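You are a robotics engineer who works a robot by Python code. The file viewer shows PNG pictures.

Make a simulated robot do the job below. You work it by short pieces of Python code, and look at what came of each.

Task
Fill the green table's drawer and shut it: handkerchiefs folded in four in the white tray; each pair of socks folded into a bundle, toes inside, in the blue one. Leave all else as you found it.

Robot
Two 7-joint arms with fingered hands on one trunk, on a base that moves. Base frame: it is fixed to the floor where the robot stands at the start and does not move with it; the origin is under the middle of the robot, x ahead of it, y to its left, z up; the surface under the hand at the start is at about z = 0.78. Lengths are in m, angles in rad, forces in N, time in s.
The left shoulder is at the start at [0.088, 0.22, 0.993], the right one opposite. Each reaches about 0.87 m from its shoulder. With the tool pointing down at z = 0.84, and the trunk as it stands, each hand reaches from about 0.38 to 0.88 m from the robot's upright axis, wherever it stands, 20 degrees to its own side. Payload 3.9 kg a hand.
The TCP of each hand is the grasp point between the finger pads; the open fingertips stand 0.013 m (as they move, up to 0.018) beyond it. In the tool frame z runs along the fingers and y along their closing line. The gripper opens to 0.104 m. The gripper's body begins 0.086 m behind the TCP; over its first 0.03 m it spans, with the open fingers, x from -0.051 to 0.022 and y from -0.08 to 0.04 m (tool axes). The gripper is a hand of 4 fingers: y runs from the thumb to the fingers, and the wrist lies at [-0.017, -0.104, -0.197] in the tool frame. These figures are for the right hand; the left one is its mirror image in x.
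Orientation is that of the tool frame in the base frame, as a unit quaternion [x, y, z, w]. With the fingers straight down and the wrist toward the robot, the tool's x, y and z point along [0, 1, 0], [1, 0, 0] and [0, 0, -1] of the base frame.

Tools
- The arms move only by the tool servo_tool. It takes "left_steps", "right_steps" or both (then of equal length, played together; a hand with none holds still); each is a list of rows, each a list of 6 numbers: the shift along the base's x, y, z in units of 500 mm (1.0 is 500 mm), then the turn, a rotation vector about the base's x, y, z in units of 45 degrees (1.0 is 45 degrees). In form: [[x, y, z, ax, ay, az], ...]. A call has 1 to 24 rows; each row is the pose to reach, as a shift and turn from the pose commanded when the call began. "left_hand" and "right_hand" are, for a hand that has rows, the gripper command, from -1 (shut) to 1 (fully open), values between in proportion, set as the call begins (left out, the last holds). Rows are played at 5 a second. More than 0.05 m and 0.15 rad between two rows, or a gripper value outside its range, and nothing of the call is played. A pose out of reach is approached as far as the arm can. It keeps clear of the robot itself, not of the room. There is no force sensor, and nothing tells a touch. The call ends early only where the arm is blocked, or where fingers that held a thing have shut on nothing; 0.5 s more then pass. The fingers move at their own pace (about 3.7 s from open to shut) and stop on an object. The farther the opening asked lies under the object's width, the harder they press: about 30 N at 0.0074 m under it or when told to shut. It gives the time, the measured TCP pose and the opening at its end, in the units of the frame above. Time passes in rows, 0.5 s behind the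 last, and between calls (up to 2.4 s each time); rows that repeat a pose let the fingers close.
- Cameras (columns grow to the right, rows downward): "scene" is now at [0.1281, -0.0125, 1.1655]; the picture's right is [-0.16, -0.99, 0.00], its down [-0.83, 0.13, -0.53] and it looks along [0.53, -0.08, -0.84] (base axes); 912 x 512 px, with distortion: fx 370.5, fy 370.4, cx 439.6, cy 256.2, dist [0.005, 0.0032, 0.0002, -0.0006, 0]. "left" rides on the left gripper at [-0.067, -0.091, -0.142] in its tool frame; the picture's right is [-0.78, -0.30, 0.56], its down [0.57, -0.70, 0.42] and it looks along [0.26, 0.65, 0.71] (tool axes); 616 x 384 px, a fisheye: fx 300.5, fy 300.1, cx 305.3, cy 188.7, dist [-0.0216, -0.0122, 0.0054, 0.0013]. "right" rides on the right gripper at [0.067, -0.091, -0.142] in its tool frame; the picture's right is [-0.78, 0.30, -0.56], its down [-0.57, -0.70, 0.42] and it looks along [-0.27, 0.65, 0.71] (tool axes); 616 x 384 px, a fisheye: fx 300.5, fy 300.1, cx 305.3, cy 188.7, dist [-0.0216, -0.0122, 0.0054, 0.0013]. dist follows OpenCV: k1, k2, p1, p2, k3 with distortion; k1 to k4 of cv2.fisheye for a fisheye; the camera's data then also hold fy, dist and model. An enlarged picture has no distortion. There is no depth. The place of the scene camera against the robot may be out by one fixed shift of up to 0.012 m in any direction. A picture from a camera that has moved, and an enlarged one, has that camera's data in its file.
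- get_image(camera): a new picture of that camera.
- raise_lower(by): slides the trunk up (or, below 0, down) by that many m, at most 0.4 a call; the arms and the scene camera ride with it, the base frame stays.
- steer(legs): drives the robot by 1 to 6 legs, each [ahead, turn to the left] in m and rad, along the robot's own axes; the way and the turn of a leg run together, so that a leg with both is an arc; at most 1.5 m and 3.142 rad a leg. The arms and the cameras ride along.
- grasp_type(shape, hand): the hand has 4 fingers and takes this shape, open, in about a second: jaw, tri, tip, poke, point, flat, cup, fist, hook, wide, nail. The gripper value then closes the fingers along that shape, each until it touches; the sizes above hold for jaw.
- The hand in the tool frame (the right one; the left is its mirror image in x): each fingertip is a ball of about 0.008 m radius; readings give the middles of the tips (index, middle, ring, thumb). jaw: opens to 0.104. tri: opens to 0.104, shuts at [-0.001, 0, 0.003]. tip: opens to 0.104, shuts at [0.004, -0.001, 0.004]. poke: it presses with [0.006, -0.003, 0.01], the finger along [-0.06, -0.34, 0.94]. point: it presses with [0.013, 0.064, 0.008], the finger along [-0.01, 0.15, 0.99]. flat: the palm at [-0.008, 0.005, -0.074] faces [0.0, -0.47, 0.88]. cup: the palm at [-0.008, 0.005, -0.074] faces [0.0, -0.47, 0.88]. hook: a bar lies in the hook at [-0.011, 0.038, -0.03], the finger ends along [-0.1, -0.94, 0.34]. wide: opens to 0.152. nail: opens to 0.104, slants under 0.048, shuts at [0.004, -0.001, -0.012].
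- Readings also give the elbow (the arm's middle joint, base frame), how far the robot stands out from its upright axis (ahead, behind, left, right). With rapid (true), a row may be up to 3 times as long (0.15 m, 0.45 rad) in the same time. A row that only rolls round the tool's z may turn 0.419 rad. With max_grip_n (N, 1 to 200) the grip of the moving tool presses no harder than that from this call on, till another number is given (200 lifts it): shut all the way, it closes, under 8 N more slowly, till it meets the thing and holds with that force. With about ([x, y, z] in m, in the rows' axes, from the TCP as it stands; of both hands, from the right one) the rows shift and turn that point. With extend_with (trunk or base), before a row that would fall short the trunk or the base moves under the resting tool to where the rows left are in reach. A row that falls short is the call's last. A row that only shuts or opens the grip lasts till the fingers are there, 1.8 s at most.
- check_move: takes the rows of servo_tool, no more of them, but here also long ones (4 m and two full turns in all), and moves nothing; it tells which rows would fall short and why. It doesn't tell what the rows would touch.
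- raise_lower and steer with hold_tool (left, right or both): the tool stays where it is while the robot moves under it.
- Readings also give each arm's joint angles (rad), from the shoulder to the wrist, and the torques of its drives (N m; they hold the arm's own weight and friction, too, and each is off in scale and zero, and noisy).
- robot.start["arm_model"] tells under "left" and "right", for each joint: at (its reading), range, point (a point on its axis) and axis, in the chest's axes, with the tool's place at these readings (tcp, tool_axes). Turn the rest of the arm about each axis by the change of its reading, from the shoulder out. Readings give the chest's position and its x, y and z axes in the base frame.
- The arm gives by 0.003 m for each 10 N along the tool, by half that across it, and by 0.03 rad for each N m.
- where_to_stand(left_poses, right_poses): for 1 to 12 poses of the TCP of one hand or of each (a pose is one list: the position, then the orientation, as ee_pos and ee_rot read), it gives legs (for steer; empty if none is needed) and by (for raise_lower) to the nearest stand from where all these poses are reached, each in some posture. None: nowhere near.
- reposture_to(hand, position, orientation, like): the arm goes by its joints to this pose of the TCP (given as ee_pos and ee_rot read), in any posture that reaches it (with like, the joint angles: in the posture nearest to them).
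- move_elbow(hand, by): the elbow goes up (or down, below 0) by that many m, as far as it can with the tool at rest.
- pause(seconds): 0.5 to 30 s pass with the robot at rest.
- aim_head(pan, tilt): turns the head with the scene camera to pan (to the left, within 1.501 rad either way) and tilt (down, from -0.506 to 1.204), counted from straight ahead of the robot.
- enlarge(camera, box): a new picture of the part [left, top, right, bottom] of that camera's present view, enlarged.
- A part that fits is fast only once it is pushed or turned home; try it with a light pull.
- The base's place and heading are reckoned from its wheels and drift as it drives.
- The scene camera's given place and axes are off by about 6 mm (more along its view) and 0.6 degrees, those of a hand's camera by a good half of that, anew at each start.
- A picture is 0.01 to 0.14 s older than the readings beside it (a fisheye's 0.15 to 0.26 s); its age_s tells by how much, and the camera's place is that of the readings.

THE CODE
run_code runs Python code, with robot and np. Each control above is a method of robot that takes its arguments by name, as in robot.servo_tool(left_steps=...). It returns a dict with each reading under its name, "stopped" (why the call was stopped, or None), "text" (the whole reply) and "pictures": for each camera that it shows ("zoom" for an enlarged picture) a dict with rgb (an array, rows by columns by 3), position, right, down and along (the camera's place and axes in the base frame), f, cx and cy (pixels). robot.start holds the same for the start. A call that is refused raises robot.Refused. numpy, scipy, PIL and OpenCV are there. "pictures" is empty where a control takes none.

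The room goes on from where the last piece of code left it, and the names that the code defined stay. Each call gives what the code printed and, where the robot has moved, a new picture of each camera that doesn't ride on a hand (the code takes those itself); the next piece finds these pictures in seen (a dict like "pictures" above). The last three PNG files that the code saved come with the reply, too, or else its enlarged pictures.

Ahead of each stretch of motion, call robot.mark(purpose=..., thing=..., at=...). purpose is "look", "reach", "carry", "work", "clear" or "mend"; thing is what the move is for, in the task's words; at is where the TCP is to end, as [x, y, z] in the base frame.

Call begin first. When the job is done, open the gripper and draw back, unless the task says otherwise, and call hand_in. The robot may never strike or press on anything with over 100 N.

Request:
begin()

```text
The code runs in /workdir/runs/start0.
time_s: 0.0
left_ee_pos: [0.6072, 0.1101, 0.8608]
left_ee_rot: [0.707, 0.707, -0.003, -0.004]
left_finger_gap: 0.1037
left_shape: jaw
left_fingertips: [[-0.0124, 0.0588, 0.0036], [0.011, 0.0604, 0.0041], [0.0351, 0.06, -0.0009], [-0.0004, -0.0596, 0.0008]]
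left_joint angles: [1.077, 0.949, -0.841, 2.005, 0.892, -1.557, 1.131]
left_joint torques: [15.83, 5.46, 13.34, 0.69, -1.0, 0.34, 0.12]
left_elbow: [0.312, 0.3991, 0.9449]
right_ee_pos: [0.4969, -0.2722, 0.8794]
right_ee_rot: [0.706, 0.708, 0.003, 0.001]
right_finger_gap: 0.1037
right_shape: jaw
right_fingertips: [[0.012, 0.0587, 0.0033], [-0.0111, 0.0594, 0.0041], [-0.0354, 0.0589, 0.0001], [-0.0007, -0.06, 0.0014]]
right_joint angles: [0.374, 1.494, 0.003, 2.058, -1.817, 1.375, -2.538]
right_joint torques: [8.91, 9.34, 8.59, -0.7, 0.44, -0.56, 0.03]
right_elbow: [0.1441, -0.506, 0.9791]
trunk travel left (down, up): [-0.435, 0.505]
robot x, y, heading: [0.0004, 0.003, 0.001]
stands out: [0.68, 0.24, 0.47, 0.58]
chest position: [0.0002, 0.0001, 0.9823]
chest axes: [[1.0, 0.0, -0.0002], [0.0, 1.0, 0.0001], [0.0002, -0.0001, 1.0]]
head pan, tilt: [-0.157, 1.007]
at 0 s; pictures: scene
```

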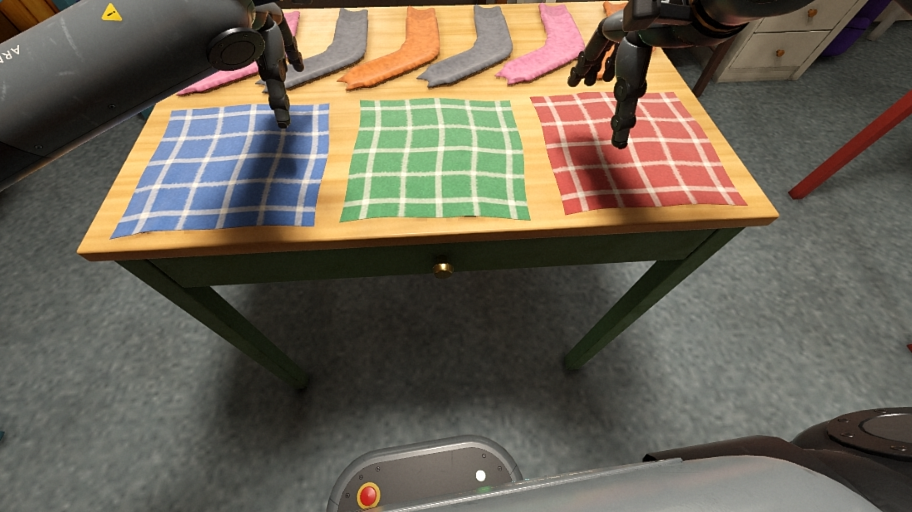

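```python
import json
s=robot.start
for k,v in s.items():
    if k=='pictures':
        for c,p in v.items(): print(c,{a:(b if a!='rgb' else b.shape) for a,b in p.items()})
    else: print(k, v)
from PIL import Image
for c in ['left','right']:
    r=robot.get_image(camera=c)
    p=r['pictures'][c]
    print({a:(b if a!='rgb' else b.shape) for a,b in p.items()})
    Image.fromarray(p['rgb']).save(f'{c}.png')
```

```text
stopped None
text time_s: 0.0
left_ee_pos: [0.6072, 0.1101, 0.8608]
left_ee_rot: [0.707, 0.707, -0.003, -0.004]
left_finger_gap: 0.1037
left_shape: jaw
left_fingertips: [[-0.0124, 0.0588, 0.0036], [0.011, 0.0604, 0.0041], [0.0351, 0.06, -0.0009], [-0.0004, -0.0596, 0.0008]]
left_joint angles: [1.077, 0.949, -0.841, 2.005, 0.892, -1.557, 1.131]
left_joint torques: [15.83, 5.46, 13.34, 0.69, -1.0, 0.34, 0.12]
left_elbow: [0.312, 0.3991, 0.9449]
right_ee_pos: [0.4969, -0.2722, 0.8794]
right_ee_rot: [0.706, 0.708, 0.003, 0.001]
right_finger_gap: 0.1037
right_shape: jaw
right_fingertips: [[0.012, 0.0587, 0.0033], [-0.0111, 0.0594, 0.0041], [-0.0354, 0.0589, 0.0001], [-0.0007, -0.06, 0.0014]]
right_joint angles: [0.374, 1.494, 0.003, 2.058, -1.817, 1.375, -2.538]
right_joint torques: [8.91, 9.34, 8.59, -0.7, 0.44, -0.56, 0.03]
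right_elbow: [0.1441, -0.506, 0.9791]
trunk travel left (down, up): [-0.435, 0.505]
robot x, y, heading: [0.0004, 0.003, 0.001]
stands out: [0.68, 0.24, 0.47, 0.58]
chest position: [0.0002, 0.0001, 0.9823]
chest axes: [[1.0, 0.0, -0.0002], [0.0, 1.0, 0.0001], [0.0002, -0.0001, 1.0]]
head pan, tilt: [-0.157, 1.007]
time_s 0.0
left_ee_pos [0.6072, 0.1101, 0.8608]
left_ee_rot [0.707, 0.707, -0.003, -0.004]
left_finger_gap 0.1037
left_shape jaw
left_fingertips [[-0.0124, 0.0588, 0.0036], [0.011, 0.0604, 0.0041], [0.0351, 0.06, -0.0009], [-0.0004, -0.0596, 0.0008]]
left_joint angles [1.077, 0.949, -0.841, 2.005, 0.892, -1.557, 1.131]
left_joint torques [15.83, 5.46, 13.34, 0.69, -1.0, 0.34, 0.12]
left_elbow [0.312, 0.3991, 0.9449]
right_ee_pos [0.4969, -0.2722, 0.8794]
right_ee_rot [0.706, 0.708, 0.003, 0.001]
right_finger_gap 0.1037
right_shape jaw
right_fingertips [[0.012, 0.0587, 0.0033], [-0.0111, 0.0594, 0.0041], [-0.0354, 0.0589, 0.0001], [-0.0007, -0.06, 0.0014]]
right_joint angles [0.374, 1.494, 0.003, 2.058, -1.817, 1.375, -2.538]
right_joint torques [8.91, 9.34, 8.59, -0.7, 0.44, -0.56, 0.03]
right_elbow [0.1441, -0.506, 0.9791]
trunk travel left (down, up) [-0.435, 0.505]
robot x, y, heading [0.0004, 0.003, 0.001]
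stands out [0.68, 0.24, 0.47, 0.58]
chest position [0.0002, 0.0001, 0.9823]
chest axes [[1.0, 0.0, -0.0002], [0.0, 1.0, 0.0001], [0.0002, -0.0001, 1.0]]
head pan, tilt [-0.157, 1.007]
scene {'position': array([ 0.1281, -0.0125,  1.1655]), 'right': array([-0.1571, -0.9876,  0.    ]), 'down': array([-0.8345,  0.1327, -0.5348]), 'along': array([ 0.5281, -0.084 , -0.845 ]), 'f': 370.5, 'cx': 439.6, 'cy': 256.2, 'fy': 370.4, 'dist': array([ 0.005 ,  0.0032,  0.0002, -0.0006,  0.    ]), 'model': 'radial', 'age_s': 0.027, 'rgb': (512, 912, 3)}
right {'position': array([ 0.4053, -0.2044,  1.0218]), 'right': array([ 0.2962, -0.7756,  0.5574]), 'down': array([-0.6978, -0.5741, -0.4281]), 'along': array([ 0.6522, -0.2622, -0.7113]), 'f': 300.5, 'cx': 305.3, 'cy': 188.7, 'fy': 300.1, 'dist': array([-0.0216, -0.0122,  0.0054,  0.0013]), 'model': 'fisheye', 'age_s': 0.165, 'rgb': (384, 616, 3)}
left {'position': array([0.5172, 0.0431, 1.003 ]), 'right': array([-0.301 , -0.7756, -0.5548]), 'down': array([-0.7059,  0.5724, -0.4172]), 'along': array([ 0.6412,  0.2661, -0.7198]), 'f': 300.5, 'cx': 305.3, 'cy': 188.7, 'fy': 300.1, 'dist': array([-0.0216, -0.0122,  0.0054,  0.0013]), 'model': 'fisheye', 'age_s': 0.179, 'rgb': (384, 616, 3)}
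arm_model {'left': {'at': [1.07757, 0.94894, -0.84055, 2.00556, 0.89169, -1.55736, 1.13045], 'range': [[-1.15192, 2.96706], [-0.40143, 2.56563], [-2.56563, 2.56563], [0.03491, 2.51327], [-2.86234, 2.86234], [-2.00713, 2.00713], [-3.00197, 3.00197]], 'point': [[0.0698, 0.1536, 0.0001], [0.0879, 0.2199, 0.0104], [0.1488, 0.2797, -0.0054], [0.3121, 0.3989, -0.0367], [0.3782, 0.3103, -0.0129], [0.5042, 0.1268, 0.0763], [0.5369, 0.1268, 0.0321]], 'axis': [[0.0, -0.9554, -0.2955], [0.4733, -0.2603, 0.8416], [-0.7019, -0.6888, 0.1817], [0.0025, -0.2575, -0.9663], [-0.3503, 0.9048, -0.242], [-0.7272, -0.4256, -0.5385], [-0.5949, -0.0005, 0.8038]], 'slides': [False, False, False, False, False, False, False], 'tcp': [0.6069, 0.1102, -0.1211], 'tool_axes': [[0.0002, 1.0, 0.0008], [1.0, -0.0002, -0.0086], [-0.0086, 0.0008, -1.0]]}, 'right': {'at': [0.3742, 1.494, 0.00332, 2.05774, -1.81759, 1.37584, -2.53753], 'range': [[-1.15192, 2.96706], [-0.40143, 2.56563], [-2.56563, 2.56563], [0.03491, 2.51327], [-2.86234, 2.86234], [-2.00713, 2.00713], [-3.00197, 3.00197]], 'point': [[0.0698, -0.1535, 0.0001], [0.0773, -0.2226, 0.0015], [0.089, -0.3084, -0.0031], [0.1439, -0.5055, -0.0032], [0.2432, -0.4692, 0.037], [0.3911, -0.2891, 0.0937], [0.4244, -0.289, 0.05]], 'axis': [[0.0, -0.9553, 0.2956], [-0.9308, -0.108, -0.3493], [0.1345, -0.9895, -0.0522], [-0.3431, -0.096, 0.9344], [0.7586, 0.5583, 0.3359], [-0.4533, 0.8226, -0.3434], [0.606, 0.002, -0.7954]], 'slides': [False, False, False, False, False, False, False], 'tcp': [0.4965, -0.2719, -0.1023], 'tool_axes': [[-0.0019, 1.0, 0.001], [1.0, 0.0019, 0.0053], [0.0053, 0.001, -1.0]]}}
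{'position': array([0.5172, 0.0431, 1.003 ]), 'right': array([-0.301 , -0.7756, -0.5548]), 'down': array([-0.7059,  0.5724, -0.4172]), 'along': array([ 0.6412,  0.2661, -0.7198]), 'f': 300.5, 'cx': 305.3, 'cy': 188.7, 'fy': 300.1, 'dist': array([-0.0216, -0.0122,  0.0054,  0.0013]), 'model': 'fisheye', 'age_s': 0.179, 'rgb': (384, 616, 3)}
{'position': array([ 0.4053, -0.2044,  1.0218]), 'right': array([ 0.2962, -0.7756,  0.5574]), 'down': array([-0.6978, -0.5741, -0.4281]), 'along': array([ 0.6522, -0.2622, -0.7113]), 'f': 300.5, 'cx': 305.3, 'cy': 188.7, 'fy': 300.1, 'dist': array([-0.0216, -0.0122,  0.0054,  0.0013]), 'model': 'fisheye', 'age_s': 0.165, 'rgb': (384, 616, 3)}
at 0 s; pictures: left.png, right.png
```

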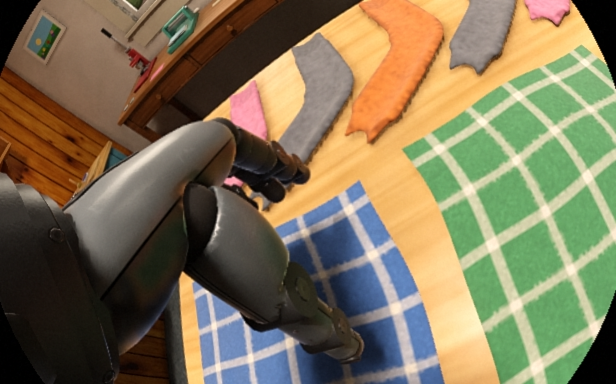

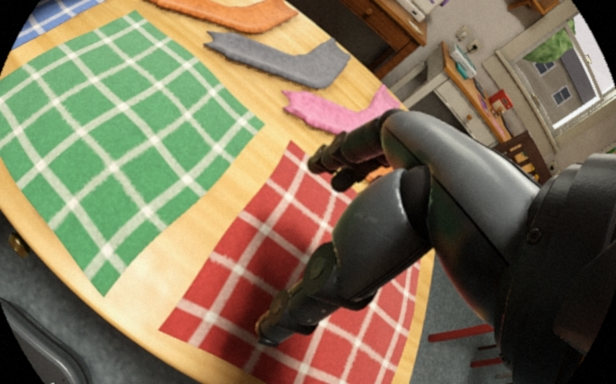

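```python
import cv2
from scipy.spatial.transform import Rotation as R
from PIL import Image, ImageDraw
np.set_printoptions(precision=4, suppress=True, linewidth=160)
def Kof(p): return np.array([[p['f'],0,p['cx']],[0,p.get('fy',p['f']),p['cy']],[0,0,1.]])
def Rof(p): return np.stack([p['right'],p['down'],p['along']],1)
def ray(p,uv):
    uv=np.array(uv,float).reshape(-1,1,2)
    if p.get('dist') is not None and p.get('model')=='fisheye':
        n=cv2.fisheye.undistortPoints(uv,Kof(p),np.array(p['dist'],float))
    elif p.get('dist') is not None:
        n=cv2.undistortPoints(uv,Kof(p),np.array(p['dist'],float))
    else:
        n=(uv-[p['cx'],p['cy']])/[p['f'],p.get('fy',p['f'])]
    n=n.reshape(-1,2)
    d=np.c_[n,np.ones(len(n))]@Rof(p).T
    return d/np.linalg.norm(d,axis=1,keepdims=True)
def onz(p,uv,z):
    d=ray(p,uv); o=np.array(p['position'])
    return (o+d*((z-o[2])/d[:,2:3])).squeeze()
def proj(p,X):
    X=np.array(X,float).reshape(-1,3)
    c=(X-p['position'])@Rof(p)
    if p.get('model')=='fisheye':
        r=np.hypot(c[:,0],c[:,1]); th=np.arctan2(r,c[:,2]); k=p['dist']
        td=th*(1+k[0]*th**2+k[1]*th**4+k[2]*th**6+k[3]*th**8)
        s=td/np.maximum(r,1e-9)
        uv=np.c_[c[:,0]*s*p['f']+p['cx'],c[:,1]*s*p['fy']+p['cy']]
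        uv[th>1.4]=-1000
        return uv
    x=c[:,0]/c[:,2]; y=c[:,1]/c[:,2]
    if p.get('dist') is not None:
        k1,k2,p1,p2,k3=p['dist']; r2=x*x+y*y; s=1+k1*r2+k2*r2**2+k3*r2**3
        x,y=x*s+2*p1*x*y+p2*(r2+2*x*x), y*s+p1*(r2+2*y*y)+2*p2*x*y
    uv=np.c_[x*p['f']+p['cx'],y*p.get('fy',p['f'])+p['cy']]
    uv[c[:,2]<0.01]=-1000
    return uv
def tri(pairs):
    A=np.zeros((3,3));b=np.zeros(3)
    for p,uv in pairs:
        d=ray(p,uv)[0]; M=np.eye(3)-np.outer(d,d); A+=M;b+=M@p['position']
    X=np.linalg.solve(A,b)
    return X,[float(np.linalg.norm(np.cross(X-p['position'],ray(p,uv)[0]))) for p,uv in pairs]
def ortho(p,z,xr,yr,res=0.001,grid=0.05,name=None,marks=()):
    xs=np.arange(xr[1],xr[0],-res); ys=np.arange(yr[1],yr[0],-res)
    XX,YY=np.meshgrid(xs,ys,indexing='ij')
    uv=proj(p,np.c_[XX.ravel(),YY.ravel(),np.full(XX.size,z)]).astype(np.float32)
    im=cv2.remap(np.ascontiguousarray(p['rgb']),uv[:,0].reshape(XX.shape),uv[:,1].reshape(XX.shape),cv2.INTER_CUBIC)
    raw=im.copy()
    if grid:
        ov=im.copy()
        for x in np.arange(np.ceil(xr[0]/grid)*grid,xr[1],grid):
            r=int(round((xr[1]-x)/res)); cv2.line(ov,(0,r),(im.shape[1],r),(0,255,255),1)
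        for y in np.arange(np.ceil(yr[0]/grid)*grid,yr[1],grid):
            c=int(round((yr[1]-y)/res)); cv2.line(ov,(c,0),(c,im.shape[0]),(0,255,255),1)
        im=cv2.addWeighted(im,0.7,ov,0.3,0)
        for x in np.arange(np.ceil(xr[0]/grid)*grid,xr[1],grid):
            r=int(round((xr[1]-x)/res)); cv2.putText(im,f'{x:.2f}',(2,r-2),0,0.4,(255,255,255),1,cv2.LINE_AA)
        for y in np.arange(np.ceil(yr[0]/grid)*grid,yr[1],grid):
            c=int(round((yr[1]-y)/res)); cv2.putText(im,f'{y:.2f}',(c-15,12),0,0.4,(255,255,255),1,cv2.LINE_AA)
    for m in marks:
        cv2.drawMarker(im,(int(round((yr[1]-m[1])/res)),int(round((xr[1]-m[0])/res))),(255,0,255),cv2.MARKER_CROSS,10,1)
    if name: Image.fromarray(im).save(name)
    return raw
def pic(c,name=None):
    p=robot.get_image(camera=c)['pictures'][c]
    if name: Image.fromarray(p['rgb']).save(name)
    return p
def zoom(c,box,name=None):
    p=robot.enlarge(camera=c,box=[int(b) for b in box])['pictures']['zoom']
    if name: Image.fromarray(p['rgb']).save(name)
    return p
P0=robot.start['pictures']
ortho(P0['scene'],0.78,(0.3,1.0),(-0.65,0.5),0.001,name='o.png')
z=zoom('scene',[380,220,520,300],'z.png'); print({a:(b if a!='rgb' else b.shape) for a,b in z.items()})
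print(onz(P0['scene'],[[78,252],[779,214],[342,221],[529,219],[510,100],[360,99]],0.78))
```

```text
{'position': array([ 0.1281, -0.0125,  1.1655]), 'right': array([-0.1571, -0.9876,  0.    ]), 'down': array([-0.8345,  0.1327, -0.5348]), 'along': array([ 0.5281, -0.084 , -0.845 ]), 'f': 2378.5, 'cx': 388.9, 'cy': 232.3, 'age_s': 0.027, 'rgb': (514, 912, 3)}
[[ 0.445   0.3871  0.78  ]
 [ 0.3638 -0.5037  0.78  ]
 [ 0.443   0.0668  0.78  ]
 [ 0.4077 -0.176   0.78  ]
 [ 0.6569 -0.2163  0.78  ]
 [ 0.6989  0.0321  0.78  ]]
at 0 s; pictures: o.png, z.png
```

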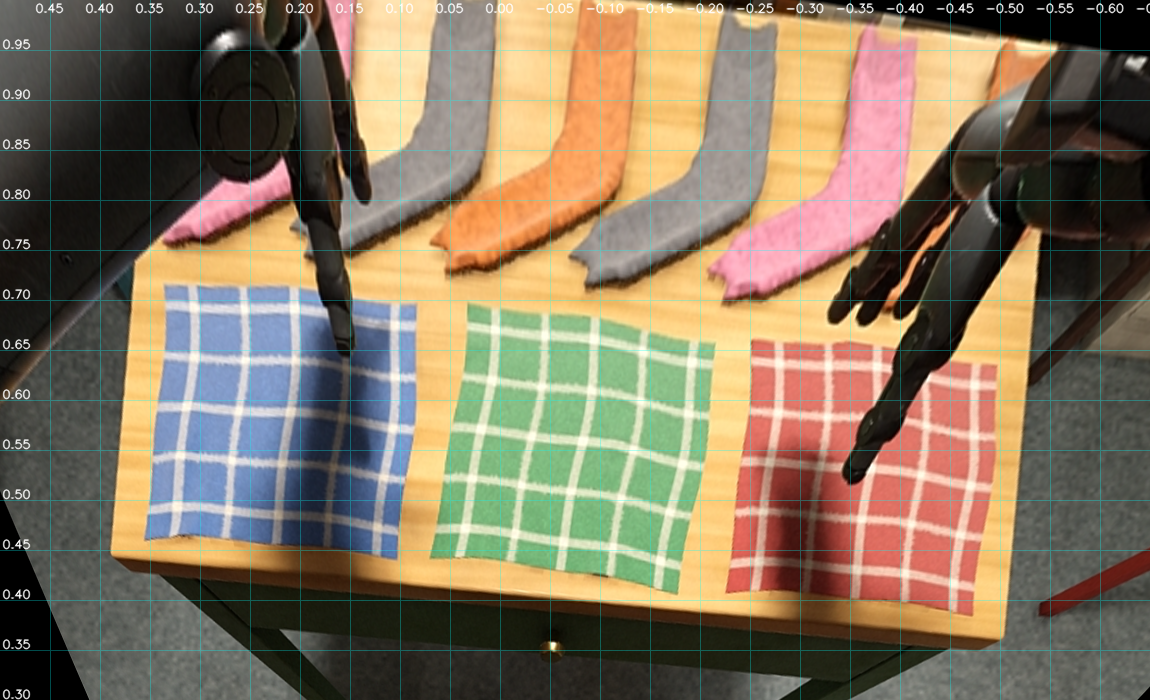

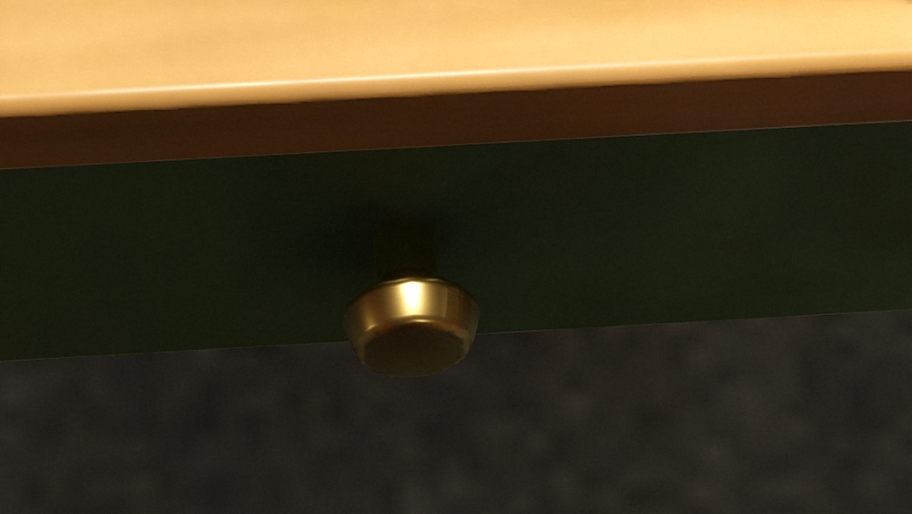

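```python
robot.mark(purpose='look',thing='the green table with handkerchiefs and socks',at=[0.607,0.11,0.861])
r=robot.aim_head(pan=-0.09,tilt=0.72)
print(r['text'])
P1=pic('scene')
ortho(P1,0.78,(0.3,1.15),(-0.65,0.5),0.001,name='o.png')
```

```text
time_s: 1.2
left_ee_pos: [0.6072, 0.1101, 0.8608]
left_ee_rot: [0.707, 0.707, -0.003, -0.004]
left_finger_gap: 0.1037
left_shape: jaw
left_fingertips: [[-0.0124, 0.0588, 0.0036], [0.011, 0.0604, 0.0041], [0.0351, 0.06, -0.0009], [-0.0004, -0.0596, 0.0008]]
left_joint angles: [1.077, 0.949, -0.841, 2.005, 0.892, -1.557, 1.131]
left_joint torques: [15.82, 4.99, 13.41, 1.77, -0.9, 0.37, 0.12]
left_elbow: [0.312, 0.3991, 0.9449]
right_ee_pos: [0.4969, -0.2722, 0.8794]
right_ee_rot: [0.706, 0.708, 0.003, 0.001]
right_finger_gap: 0.1037
right_shape: jaw
right_fingertips: [[0.012, 0.0587, 0.0033], [-0.0111, 0.0594, 0.0041], [-0.0354, 0.0589, 0.0001], [-0.0007, -0.06, 0.0014]]
right_joint angles: [0.374, 1.494, 0.003, 2.058, -1.817, 1.375, -2.538]
right_joint torques: [8.91, 9.56, 8.27, -0.79, 0.46, -0.5, 0.05]
right_elbow: [0.1441, -0.506, 0.9791]
trunk travel left (down, up): [-0.435, 0.505]
robot x, y, heading: [0.0004, 0.003, 0.001]
stands out: [0.68, 0.24, 0.47, 0.58]
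chest position: [0.0002, 0.0001, 0.9823]
chest axes: [[1.0, 0.0, -0.0002], [0.0, 1.0, 0.0001], [0.0002, -0.0001, 1.0]]
head pan, tilt: [-0.089, 0.721]
at 1 s; pictures: scene, o.png
```

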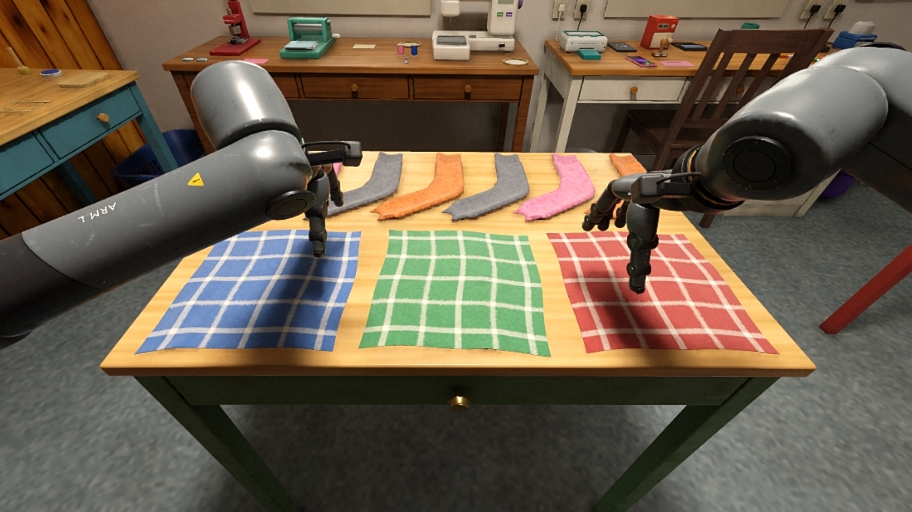

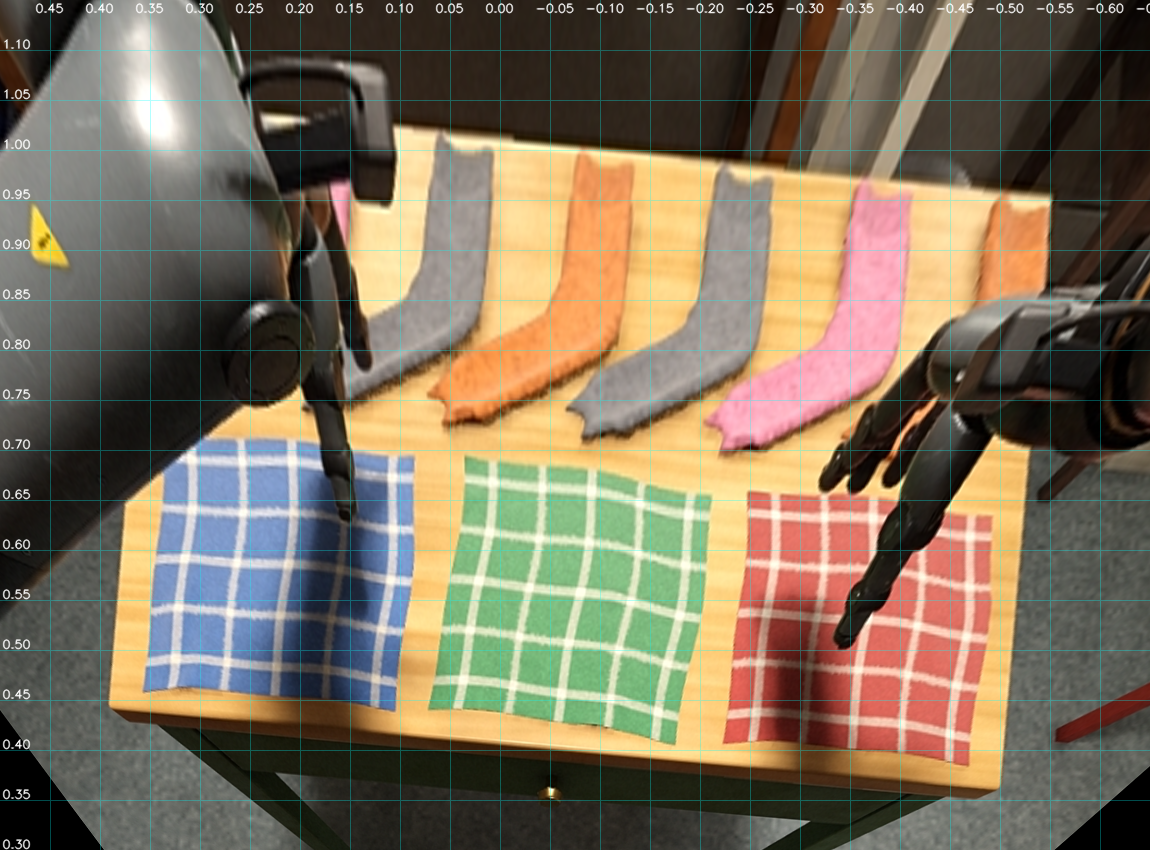

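```python
z1=zoom('scene',[360,140,540,240],'z1.png')
z2=zoom('scene',[480,140,660,240],'z2.png')
z3=zoom('scene',[320,290,480,380],'z3.png')
```

```text
at 1 s; pictures: z1.png, z2.png, z3.png
```

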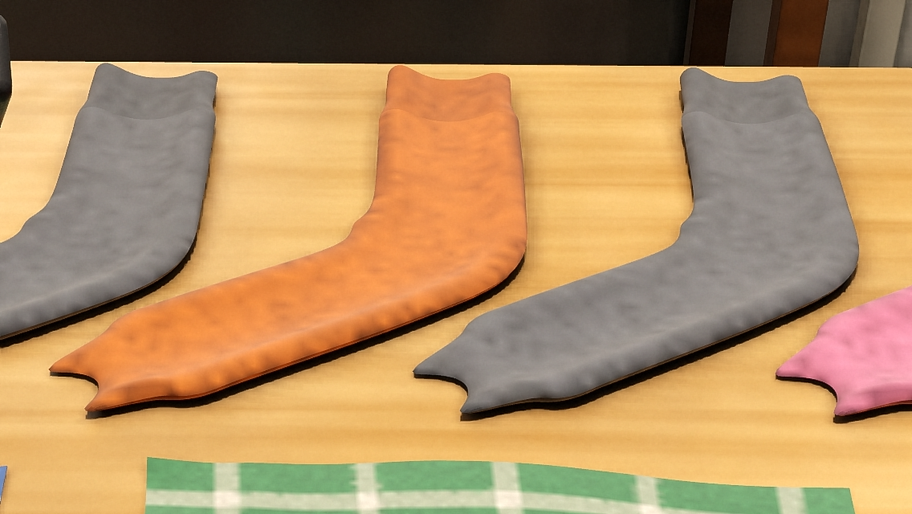

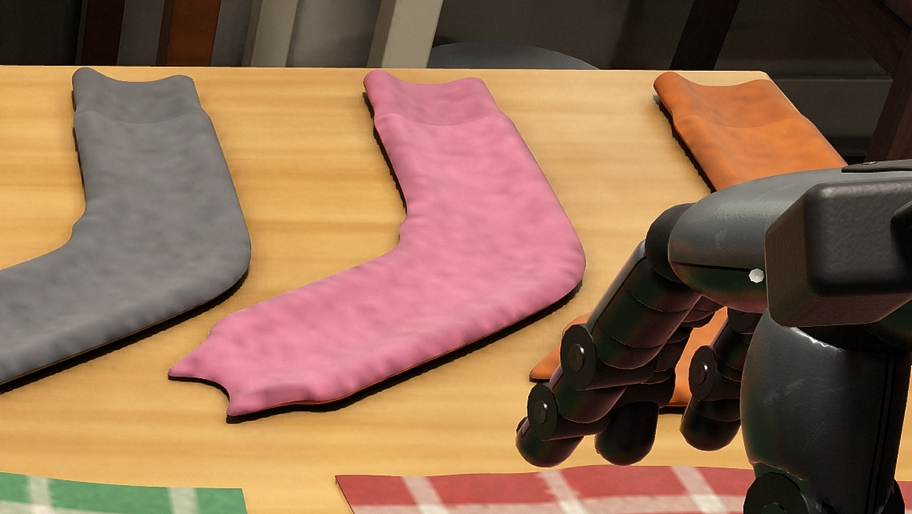

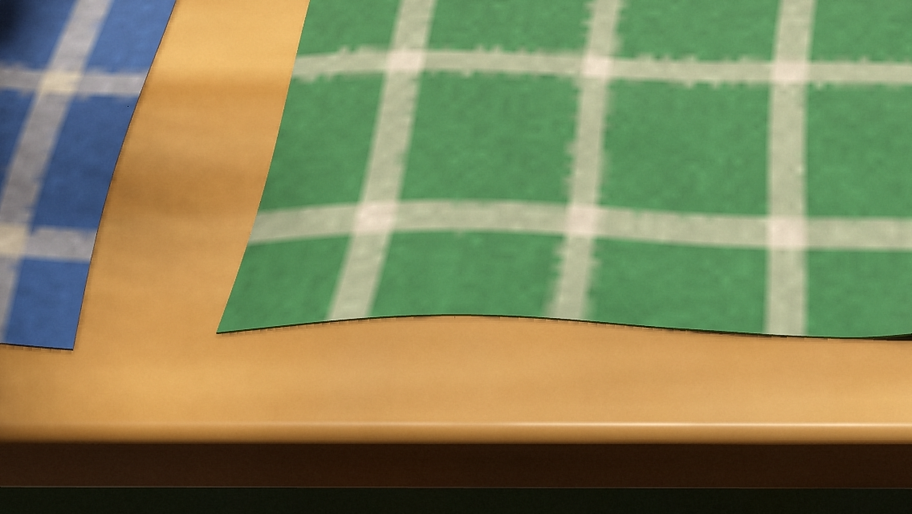

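```python
z4=zoom('left',[300,0,520,160],'z4.png')
z5=zoom('right',[190,10,410,160],'z5.png')
z6=zoom('right',[0,200,220,360],'z6.png')
```

```text
at 1 s; pictures: z4.png, z5.png, z6.png
```

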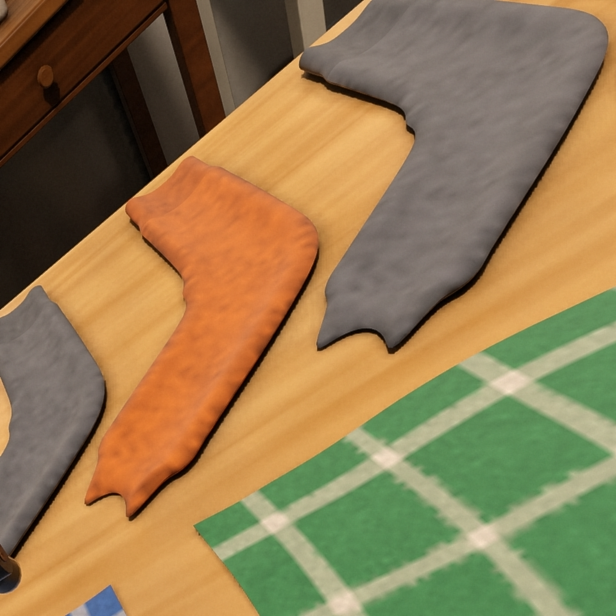

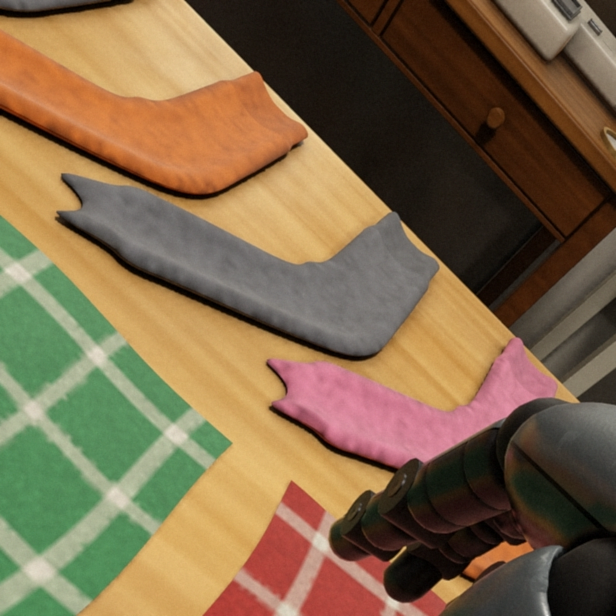

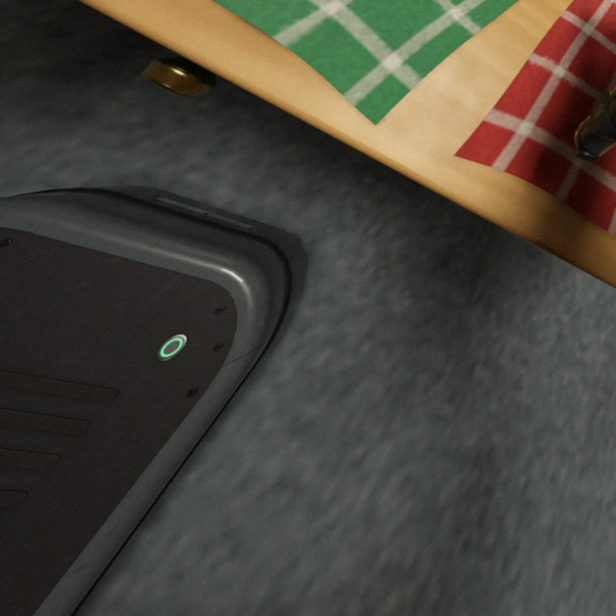

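```python
# green far-left corner: z1 (147,457), z4 (194,525); green far right: z1 (850,488), z5 (232,442); green near right z6 (377,125)
print(tri([(z1,(147,457)),(z4,(194,525))]))
print(tri([(z1,(850,488)),(z5,(232,442))]))
print(tri([(z2,(336,475)),(z5,(291,481))]))
print('sock tips')
print(tri([(z1,(414,373)),(z4,(318,348)),(z5,(62,175))]))
print(tri([(z1,(461,412)),(z4,(390,350)),(z5,(56,214))]))
print(tri([(z1,(50,370)),(z4,(86,501))]))
print(tri([(z1,(86,410)),(z4,(130,517))]))
z7=zoom('scene',[500,310,640,390],'z7.png')
z8=zoom('scene',[420,370,500,430],'z8.png')
z9=zoom('right',[0,215,50,275],'z9.png')
for k,p,uv in [('gFL',z1,(147,457)),('gFL',z4,(194,525)),('gFR',z1,(850,488)),('gFR',z5,(232,442)),('gNR',z6,(377,125)),('rNL',z6,(454,156))]:
    print(k,onz(p,uv,0.78))
```

```text
(array([0.6646, 0.0292, 0.804 ]), [0.0037129290820002462, 0.003712929082000201])
(array([ 0.6701, -0.2166,  0.7743]), [0.006049304345915431, 0.006049304345915435])
(array([ 0.6767, -0.2535,  0.7725]), [0.005911381582877165, 0.0059113815828771045])
sock tips
(array([ 0.729 , -0.0695,  0.789 ]), [0.005109906072490503, 0.006089802110778124, 0.008954348038037225])
(array([ 0.7009, -0.0837,  0.79  ]), [0.004666542683394622, 0.005890609389463728, 0.008502758982052697])
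(array([0.7092, 0.0621, 0.811 ]), [0.004770606576402721, 0.004770606576402767])
(array([0.6841, 0.0492, 0.8108]), [0.004195730879913702, 0.004195730879913765])
gFL [0.694 0.035 0.78 ]
gFL [0.6846 0.0236 0.78  ]
gFR [ 0.6537 -0.2127  0.78  ]
gFR [ 0.6727 -0.2154  0.78  ]
gNR [ 0.418  -0.1812  0.78  ]
rNL [ 0.4198 -0.2291  0.78  ]
at 1 s; pictures: z7.png, z8.png, z9.png
```

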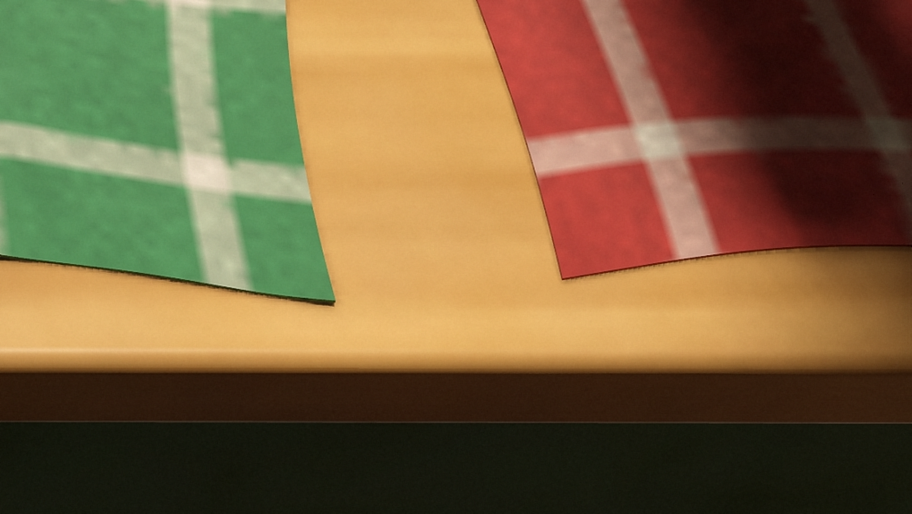

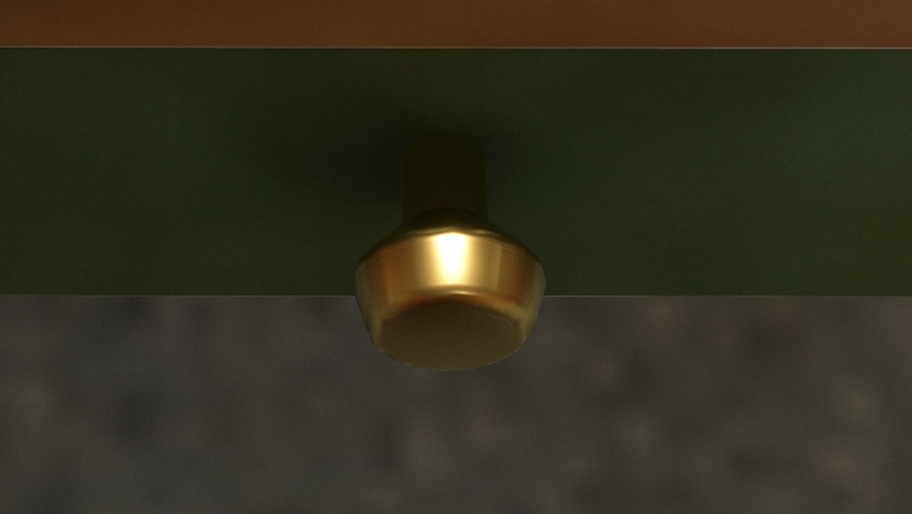

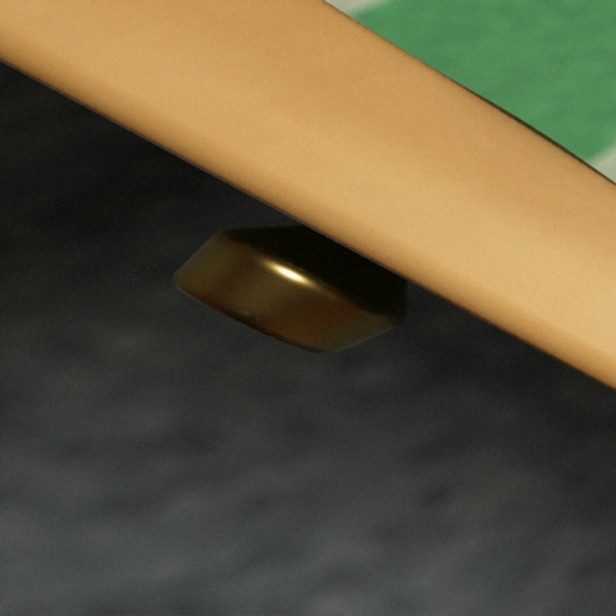

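```python
S=r
def tips(S,h):
    Rm=R.from_quat(S[h+'_ee_rot']).as_matrix()
    return np.array(S[h+'_ee_pos'])+np.array(S[h+'_fingertips'])@Rm.T
def overlay(p,pts,rad=0.008):
    im=p['rgb'].copy()
    for X in pts:
        uv=proj(p,X)[0]; d=np.dot(X-p['position'],p['along'])
        if abs(uv[0])<5000 and abs(uv[1])<5000:
            cv2.circle(im,(int(uv[0]),int(uv[1])),max(1,int(rad*p['f']/d)),(0,255,0),1,cv2.LINE_AA)
    return im
def bright(im,g=0.55): return (255*(im/255.)**g).astype(np.uint8)
za=zoom('scene',[570,200,690,305]); zb=zoom('scene',[270,175,390,275])
ia=bright(overlay(za,tips(S,'right'))); ib=bright(overlay(zb,tips(S,'left')))
Image.fromarray(ia).save('a.png'); Image.fromarray(ib).save('b.png')
zc=zoom('right',[220,130,420,360]); zd=zoom('left',[220,140,400,375])
ic=bright(overlay(zc,tips(S,'right'))); id_=bright(overlay(zd,tips(S,'left')))
Image.fromarray(np.hstack([ic,id_])).save('c.png')
print(ia.shape,ib.shape,ic.shape,id_.shape)
print(proj(za,tips(S,'right')),proj(zb,tips(S,'left')),proj(zc,tips(S,'right')),proj(zd,tips(S,'left')))
```

```text
(514, 912, 3) (514, 912, 3) (616, 616, 3) (616, 616, 3)
[[257.1923 112.1053]
 [331.6127 108.7704]
 [416.4214  94.4207]
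 [501.2311 393.6052]] [[536.0721 150.499 ]
 [461.8012 152.6627]
 [380.4225 143.5474]
 [443.8676 384.8652]] [[284.837  108.909 ]
 [338.1362 150.0015]
 [400.042  187.8216]
 [178.2349 524.7876]] [[275.7583  73.3665]
 [221.7428 111.8083]
 [159.679  146.9362]
 [380.3956 473.5474]]
at 1 s; pictures: a.png, b.png, c.png
```

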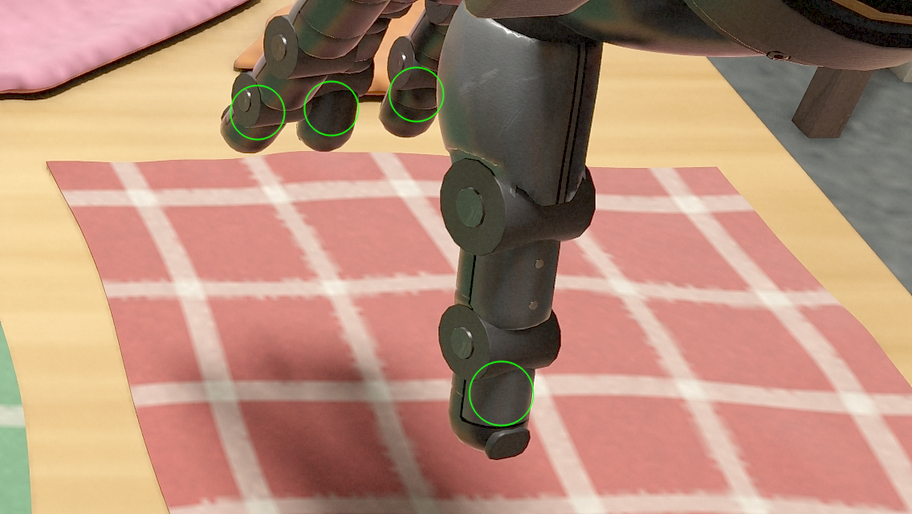

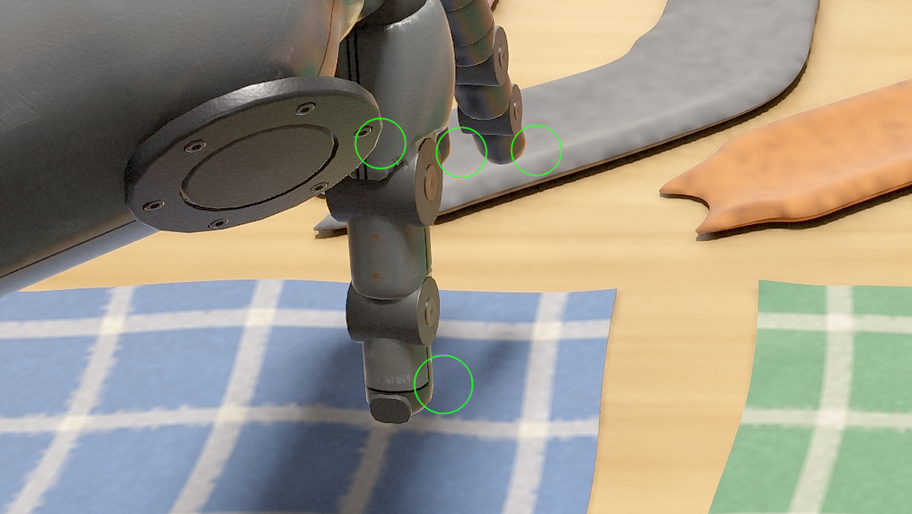

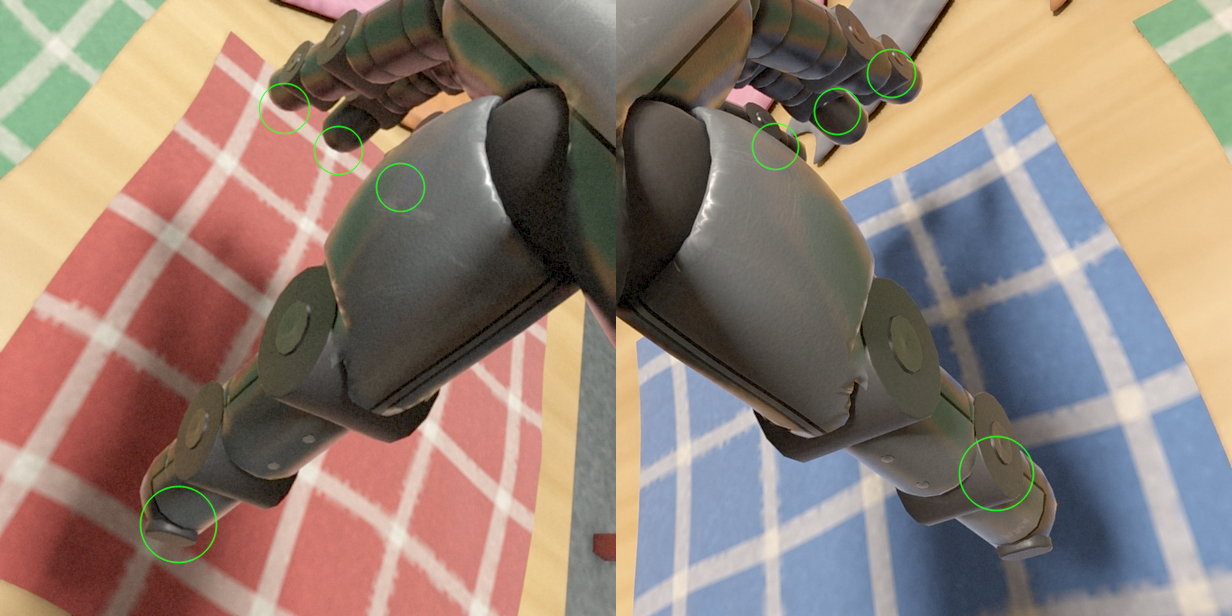

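```python
from scipy.optimize import least_squares
PL=pic('left'); PR=pic('right')
def matches(pa,pb,centers,z=0.781,half=0.035,srch=0.03,res=0.0007,thr=0.75):
    out=[]
    for c in centers:
        A=ortho(pa,z,(c[0]-half,c[0]+half),(c[1]-half,c[1]+half),res,grid=0)
        B=ortho(pb,z,(c[0]-half-srch,c[0]+half+srch),(c[1]-half-srch,c[1]+half+srch),res,grid=0)
        def g(I):
            I=np.log(I.astype(np.float32).min(2)+10); return cv2.GaussianBlur(I,(0,0),1.5)-cv2.GaussianBlur(I,(0,0),14)
        if (A.max(2)<25).mean()>0.02: continue
        m=cv2.matchTemplate(g(B),g(A),cv2.TM_CCOEFF_NORMED)
        _,mx,_,(u,v)=cv2.minMaxLoc(m)
        if mx<thr or u in(0,m.shape[1]-1) or v in (0,m.shape[0]-1): continue
        cb=np.array([c[0]+srch-v*res,c[1]+srch-u*res,z])
        out.append((proj(pa,[c[0],c[1],z])[0],proj(pb,cb)[0],np.array([c[0],c[1],z]),cb,mx))
    return out
cen=[(x,y) for x in np.arange(0.44,0.70,0.04) for y in np.arange(-0.46,0.33,0.04)]
ML=matches(P1,PL,cen,srch=0.024); MR=matches(P1,PR,cen,srch=0.028); M0=matches(P1,P0['scene'],cen[::3],srch=0.012,thr=0.9)
for nm,M in [('L',ML),('R',MR),('0',M0)]:
    print(nm,len(M))
    for m in M[::max(1,len(M)//12)]: print(m[2][:2],(m[3]-m[2])[:2],round(m[4],2))
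```

```text
L 23
[0.52 0.02] [-0.0026 -0.0117] 0.96
[ 0.56 -0.02] [-0.0026 -0.0103] 0.97
[0.56 0.02] [-0.0033 -0.0117] 0.93
[0.56 0.06] [-0.004  -0.0124] 0.79
[0.56 0.1 ] [-0.004  -0.0131] 0.93
[ 0.6 -0.1] [-0.0026 -0.0075] 0.85
[ 0.6  -0.06] [-0.0033 -0.0089] 0.96
[ 0.6  -0.02] [-0.004  -0.0096] 0.97
[0.6  0.02] [-0.004 -0.011] 0.96
[0.6  0.06] [-0.0047 -0.0124] 0.8
[0.6 0.1] [-0.0054 -0.0131] 0.92
[ 0.64 -0.14] [-0.004  -0.0061] 0.95
[ 0.64 -0.1 ] [-0.0047 -0.0075] 0.95
[ 0.64 -0.06] [-0.0047 -0.0082] 0.94
[ 0.64 -0.02] [-0.0054 -0.0096] 0.94
[0.64 0.02] [-0.0054 -0.0103] 0.95
[0.64 0.06] [-0.0061 -0.0124] 0.86
[0.64 0.1 ] [-0.0068 -0.0131] 0.95
[ 0.68 -0.18] [-0.0047 -0.004 ] 0.76
[ 0.68 -0.06] [-0.0068 -0.0082] 0.83
[ 0.68 -0.02] [-0.0061 -0.0096] 0.94
[0.68 0.02] [-0.0068 -0.0103] 0.86
[0.68 0.1 ] [-0.0075 -0.0131] 0.97
R 54
[ 0.44 -0.26] [ 0.0147 -0.0063] 0.94
[ 0.44 -0.1 ] [ 0.0126 -0.0042] 0.85
[ 0.48 -0.18] [ 0.014  -0.0049] 0.92
[ 0.52 -0.46] [ 0.0196 -0.0105] 0.96
[ 0.52 -0.18] [ 0.014  -0.0042] 0.96
[ 0.52 -0.02] [ 0.0112 -0.0035] 0.96
[ 0.56 -0.22] [ 0.0154 -0.0049] 0.93
[ 0.56 -0.06] [ 0.0119 -0.0028] 0.97
[ 0.6 -0.3] [ 0.0175 -0.0056] 0.91
[ 0.6  -0.14] [ 0.0147 -0.0028] 0.95
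[0.6  0.02] [ 0.0112 -0.0021] 0.95
[ 0.64 -0.18] [ 0.0161 -0.0028] 0.94
[ 0.64 -0.02] [ 0.0126 -0.0007] 0.94
[ 0.68 -0.06] [0.0147 0.    ] 0.92
0 34
[ 0.44 -0.46] [ 0.0001 -0.0041] 0.98
[ 0.44 -0.22] [ 0.0008 -0.0027] 0.97
[0.44 0.14] [ 0.0008 -0.002 ] 0.96
[ 0.48 -0.18] [ 0.0008 -0.0027] 0.98
[0.48 0.06] [ 0.0015 -0.002 ] 0.96
[0.48 0.3 ] [ 0.0022 -0.002 ] 0.96
[ 0.52 -0.14] [ 0.0008 -0.0027] 0.97
[0.52 0.1 ] [ 0.0015 -0.002 ] 0.97
[ 0.56 -0.46] [ 0.0008 -0.0041] 0.95
[ 0.56 -0.1 ] [ 0.0015 -0.0027] 0.97
[0.56 0.14] [ 0.0015 -0.002 ] 0.98
[ 0.6 -0.3] [ 0.0015 -0.0034] 0.98
[ 0.6  -0.06] [ 0.0015 -0.0027] 0.96
[0.6 0.3] [ 0.0022 -0.002 ] 0.96
[ 0.64 -0.14] [ 0.0015 -0.0027] 0.97
[0.64 0.1 ] [ 0.0022 -0.002 ] 0.96
[0.68 0.02] [ 0.0022 -0.0027] 0.93
at 1 s; pictures: none, as the robot has not moved
```

```python
CAL={'scene':np.zeros(9),'left':np.zeros(9),'right':np.zeros(9)}
def cor(p,cam,cal=None,base=None):
    c=(cal or CAL)[cam]; Rm=Rof(p); q=dict(p)
    Rn=Rm@R.from_rotvec(c[:3]).as_matrix()
    q['position']=np.array(p['position'])+Rm@c[3:6]+c[6:9]
    q['right'],q['down'],q['along']=Rn[:,0],Rn[:,1],Rn[:,2]
    return q
OBS=[]  # plane matches
for M,pb,cb in [(ML,PL,'left'),(MR,PR,'right'),(M0,P0['scene'],'scene')]:
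    OBS.append((P1,'scene',np.array([m[0] for m in M]),pb,cb,np.array([m[1] for m in M])))
TR=tips(S,'right');TL=tips(S,'left')
TIP=[(za,'scene','right',TR[0],(248,127),1),(za,'scene','right',TR[1],(327,124),1),(za,'scene','right',TR[2],(407,110),1),(za,'scene','right',TR[3],(486,415),.5),
     (zb,'scene','left',TL[0],(502,140),1),(zb,'scene','left',TL[3],(398,388),.5),
     (zc,'right','right',TR[0],(293,85),1),(zc,'right','right',TR[1],(347,128),1),(zc,'right','right',TR[3],(178,500),.4),
     (zd,'left','left',TL[0],(282,80),1),(zd,'left','left',TL[1],(228,121),1),(zd,'left','left',TL[3],(404,508),.4)]
def unpack(v): return {'scene':v[:9],'left':v[9:18],'right':v[18:27]},v[27]
def resid(v):
    cal,zt=unpack(v); r=[]
    for pa,ca,ua,pb,cb,ub in OBS:
        A=onz(cor(pa,ca,cal),ua,zt+0.001);B=onz(cor(pb,cb,cal),ub,zt+0.001)
        r.append(((A-B)[:,:2]/0.0012).ravel())
    for p,c,h,X,uv,w in TIP:
        q=cor(p,c,cal); Xt=X+cal[h][6:9]
        r.append(w*np.cross(Xt-q['position'],ray(q,uv)[0])/0.001)
    r.append(v[:3]/0.008);r.append(v[3:6]/np.array([.004,.004,.006]));r.append(v[6:9]/0.006)
    for o in (9,18):
        r.append(v[o:o+3]/0.005);r.append(v[o+3:o+6]/0.003);r.append(v[o+6:o+9]/0.0025)
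    r.append([(zt-0.78)/0.004])
    return np.concatenate(r)
v0=np.zeros(28);v0[27]=0.78
sol=least_squares(resid,v0,x_scale=0.005,loss='soft_l1')
CAL,ZT=unpack(sol.x); print(CAL,ZT,np.sqrt(np.mean(sol.fun**2)))
print(np.sqrt(np.diag(np.linalg.inv(sol.jac.T@sol.jac))))
print(sol.fun[-64:].round(1))
print('knob',tri([(cor(z8,'scene'),(451,288)),(cor(z9,'right'),(293,282))]))
C1=cor(P1,'scene')
print(onz(C1,[[101,367],[816,369]],ZT))
_=ortho(C1,ZT,(0.3,1.1),(-0.62,0.45),0.001,name='o.png')
```

```text
{'scene': array([-0.0028,  0.0016, -0.0111,  0.0013, -0.0008,  0.0012,  0.0073, -0.0061, -0.0039]), 'left': array([ 0.0024,  0.0012, -0.0042, -0.0029, -0.002 ,  0.0024, -0.0002,  0.0016,  0.0015]), 'right': array([-0.0121, -0.0076,  0.0004, -0.0005,  0.0044, -0.0002, -0.0007, -0.0006, -0.0006])} 0.7796215898764296 0.4014275990946123
[0.0032 0.0018 0.0011 0.0039 0.0018 0.0013 0.0043 0.0044 0.0038 0.0045 0.0044 0.0034 0.0011 0.0012 0.0025 0.0021 0.0025 0.0021 0.0036 0.0038 0.0016 0.001
 0.001  0.002  0.0021 0.0022 0.0019 0.0025]
[ 0.2  0.4 -0.1 -0.4  0.3 -0.7  0.6  0.1  0.7  0.3 -0.3  0.6 -0.3 -0.3 -0.6 -0.3  1.   0.1 -0.2 -0.7  0.1 -0.5 -0.4 -0.3  0.4  0.7 -0.2  0.3 -0.5  0.1  0.3
  0.3  0.5 -0.3  1.2  0.5 -0.3  0.2 -1.4  0.3 -0.2  0.2  1.2 -1.  -0.6  0.5  0.2 -0.8 -1.  -0.7  0.8 -0.1  0.6  0.6 -2.4 -1.5  0.1 -0.2  1.5 -0.1 -0.3 -0.2
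 -0.2 -0.1]
knob (array([ 0.3958, -0.0672,  0.7066]), [0.0007627779364767883, 0.0007627779364767763])
[[ 0.4407  0.3703  0.7796]
 [ 0.37   -0.5062  0.7796]]
at 1 s; pictures: o.png
```

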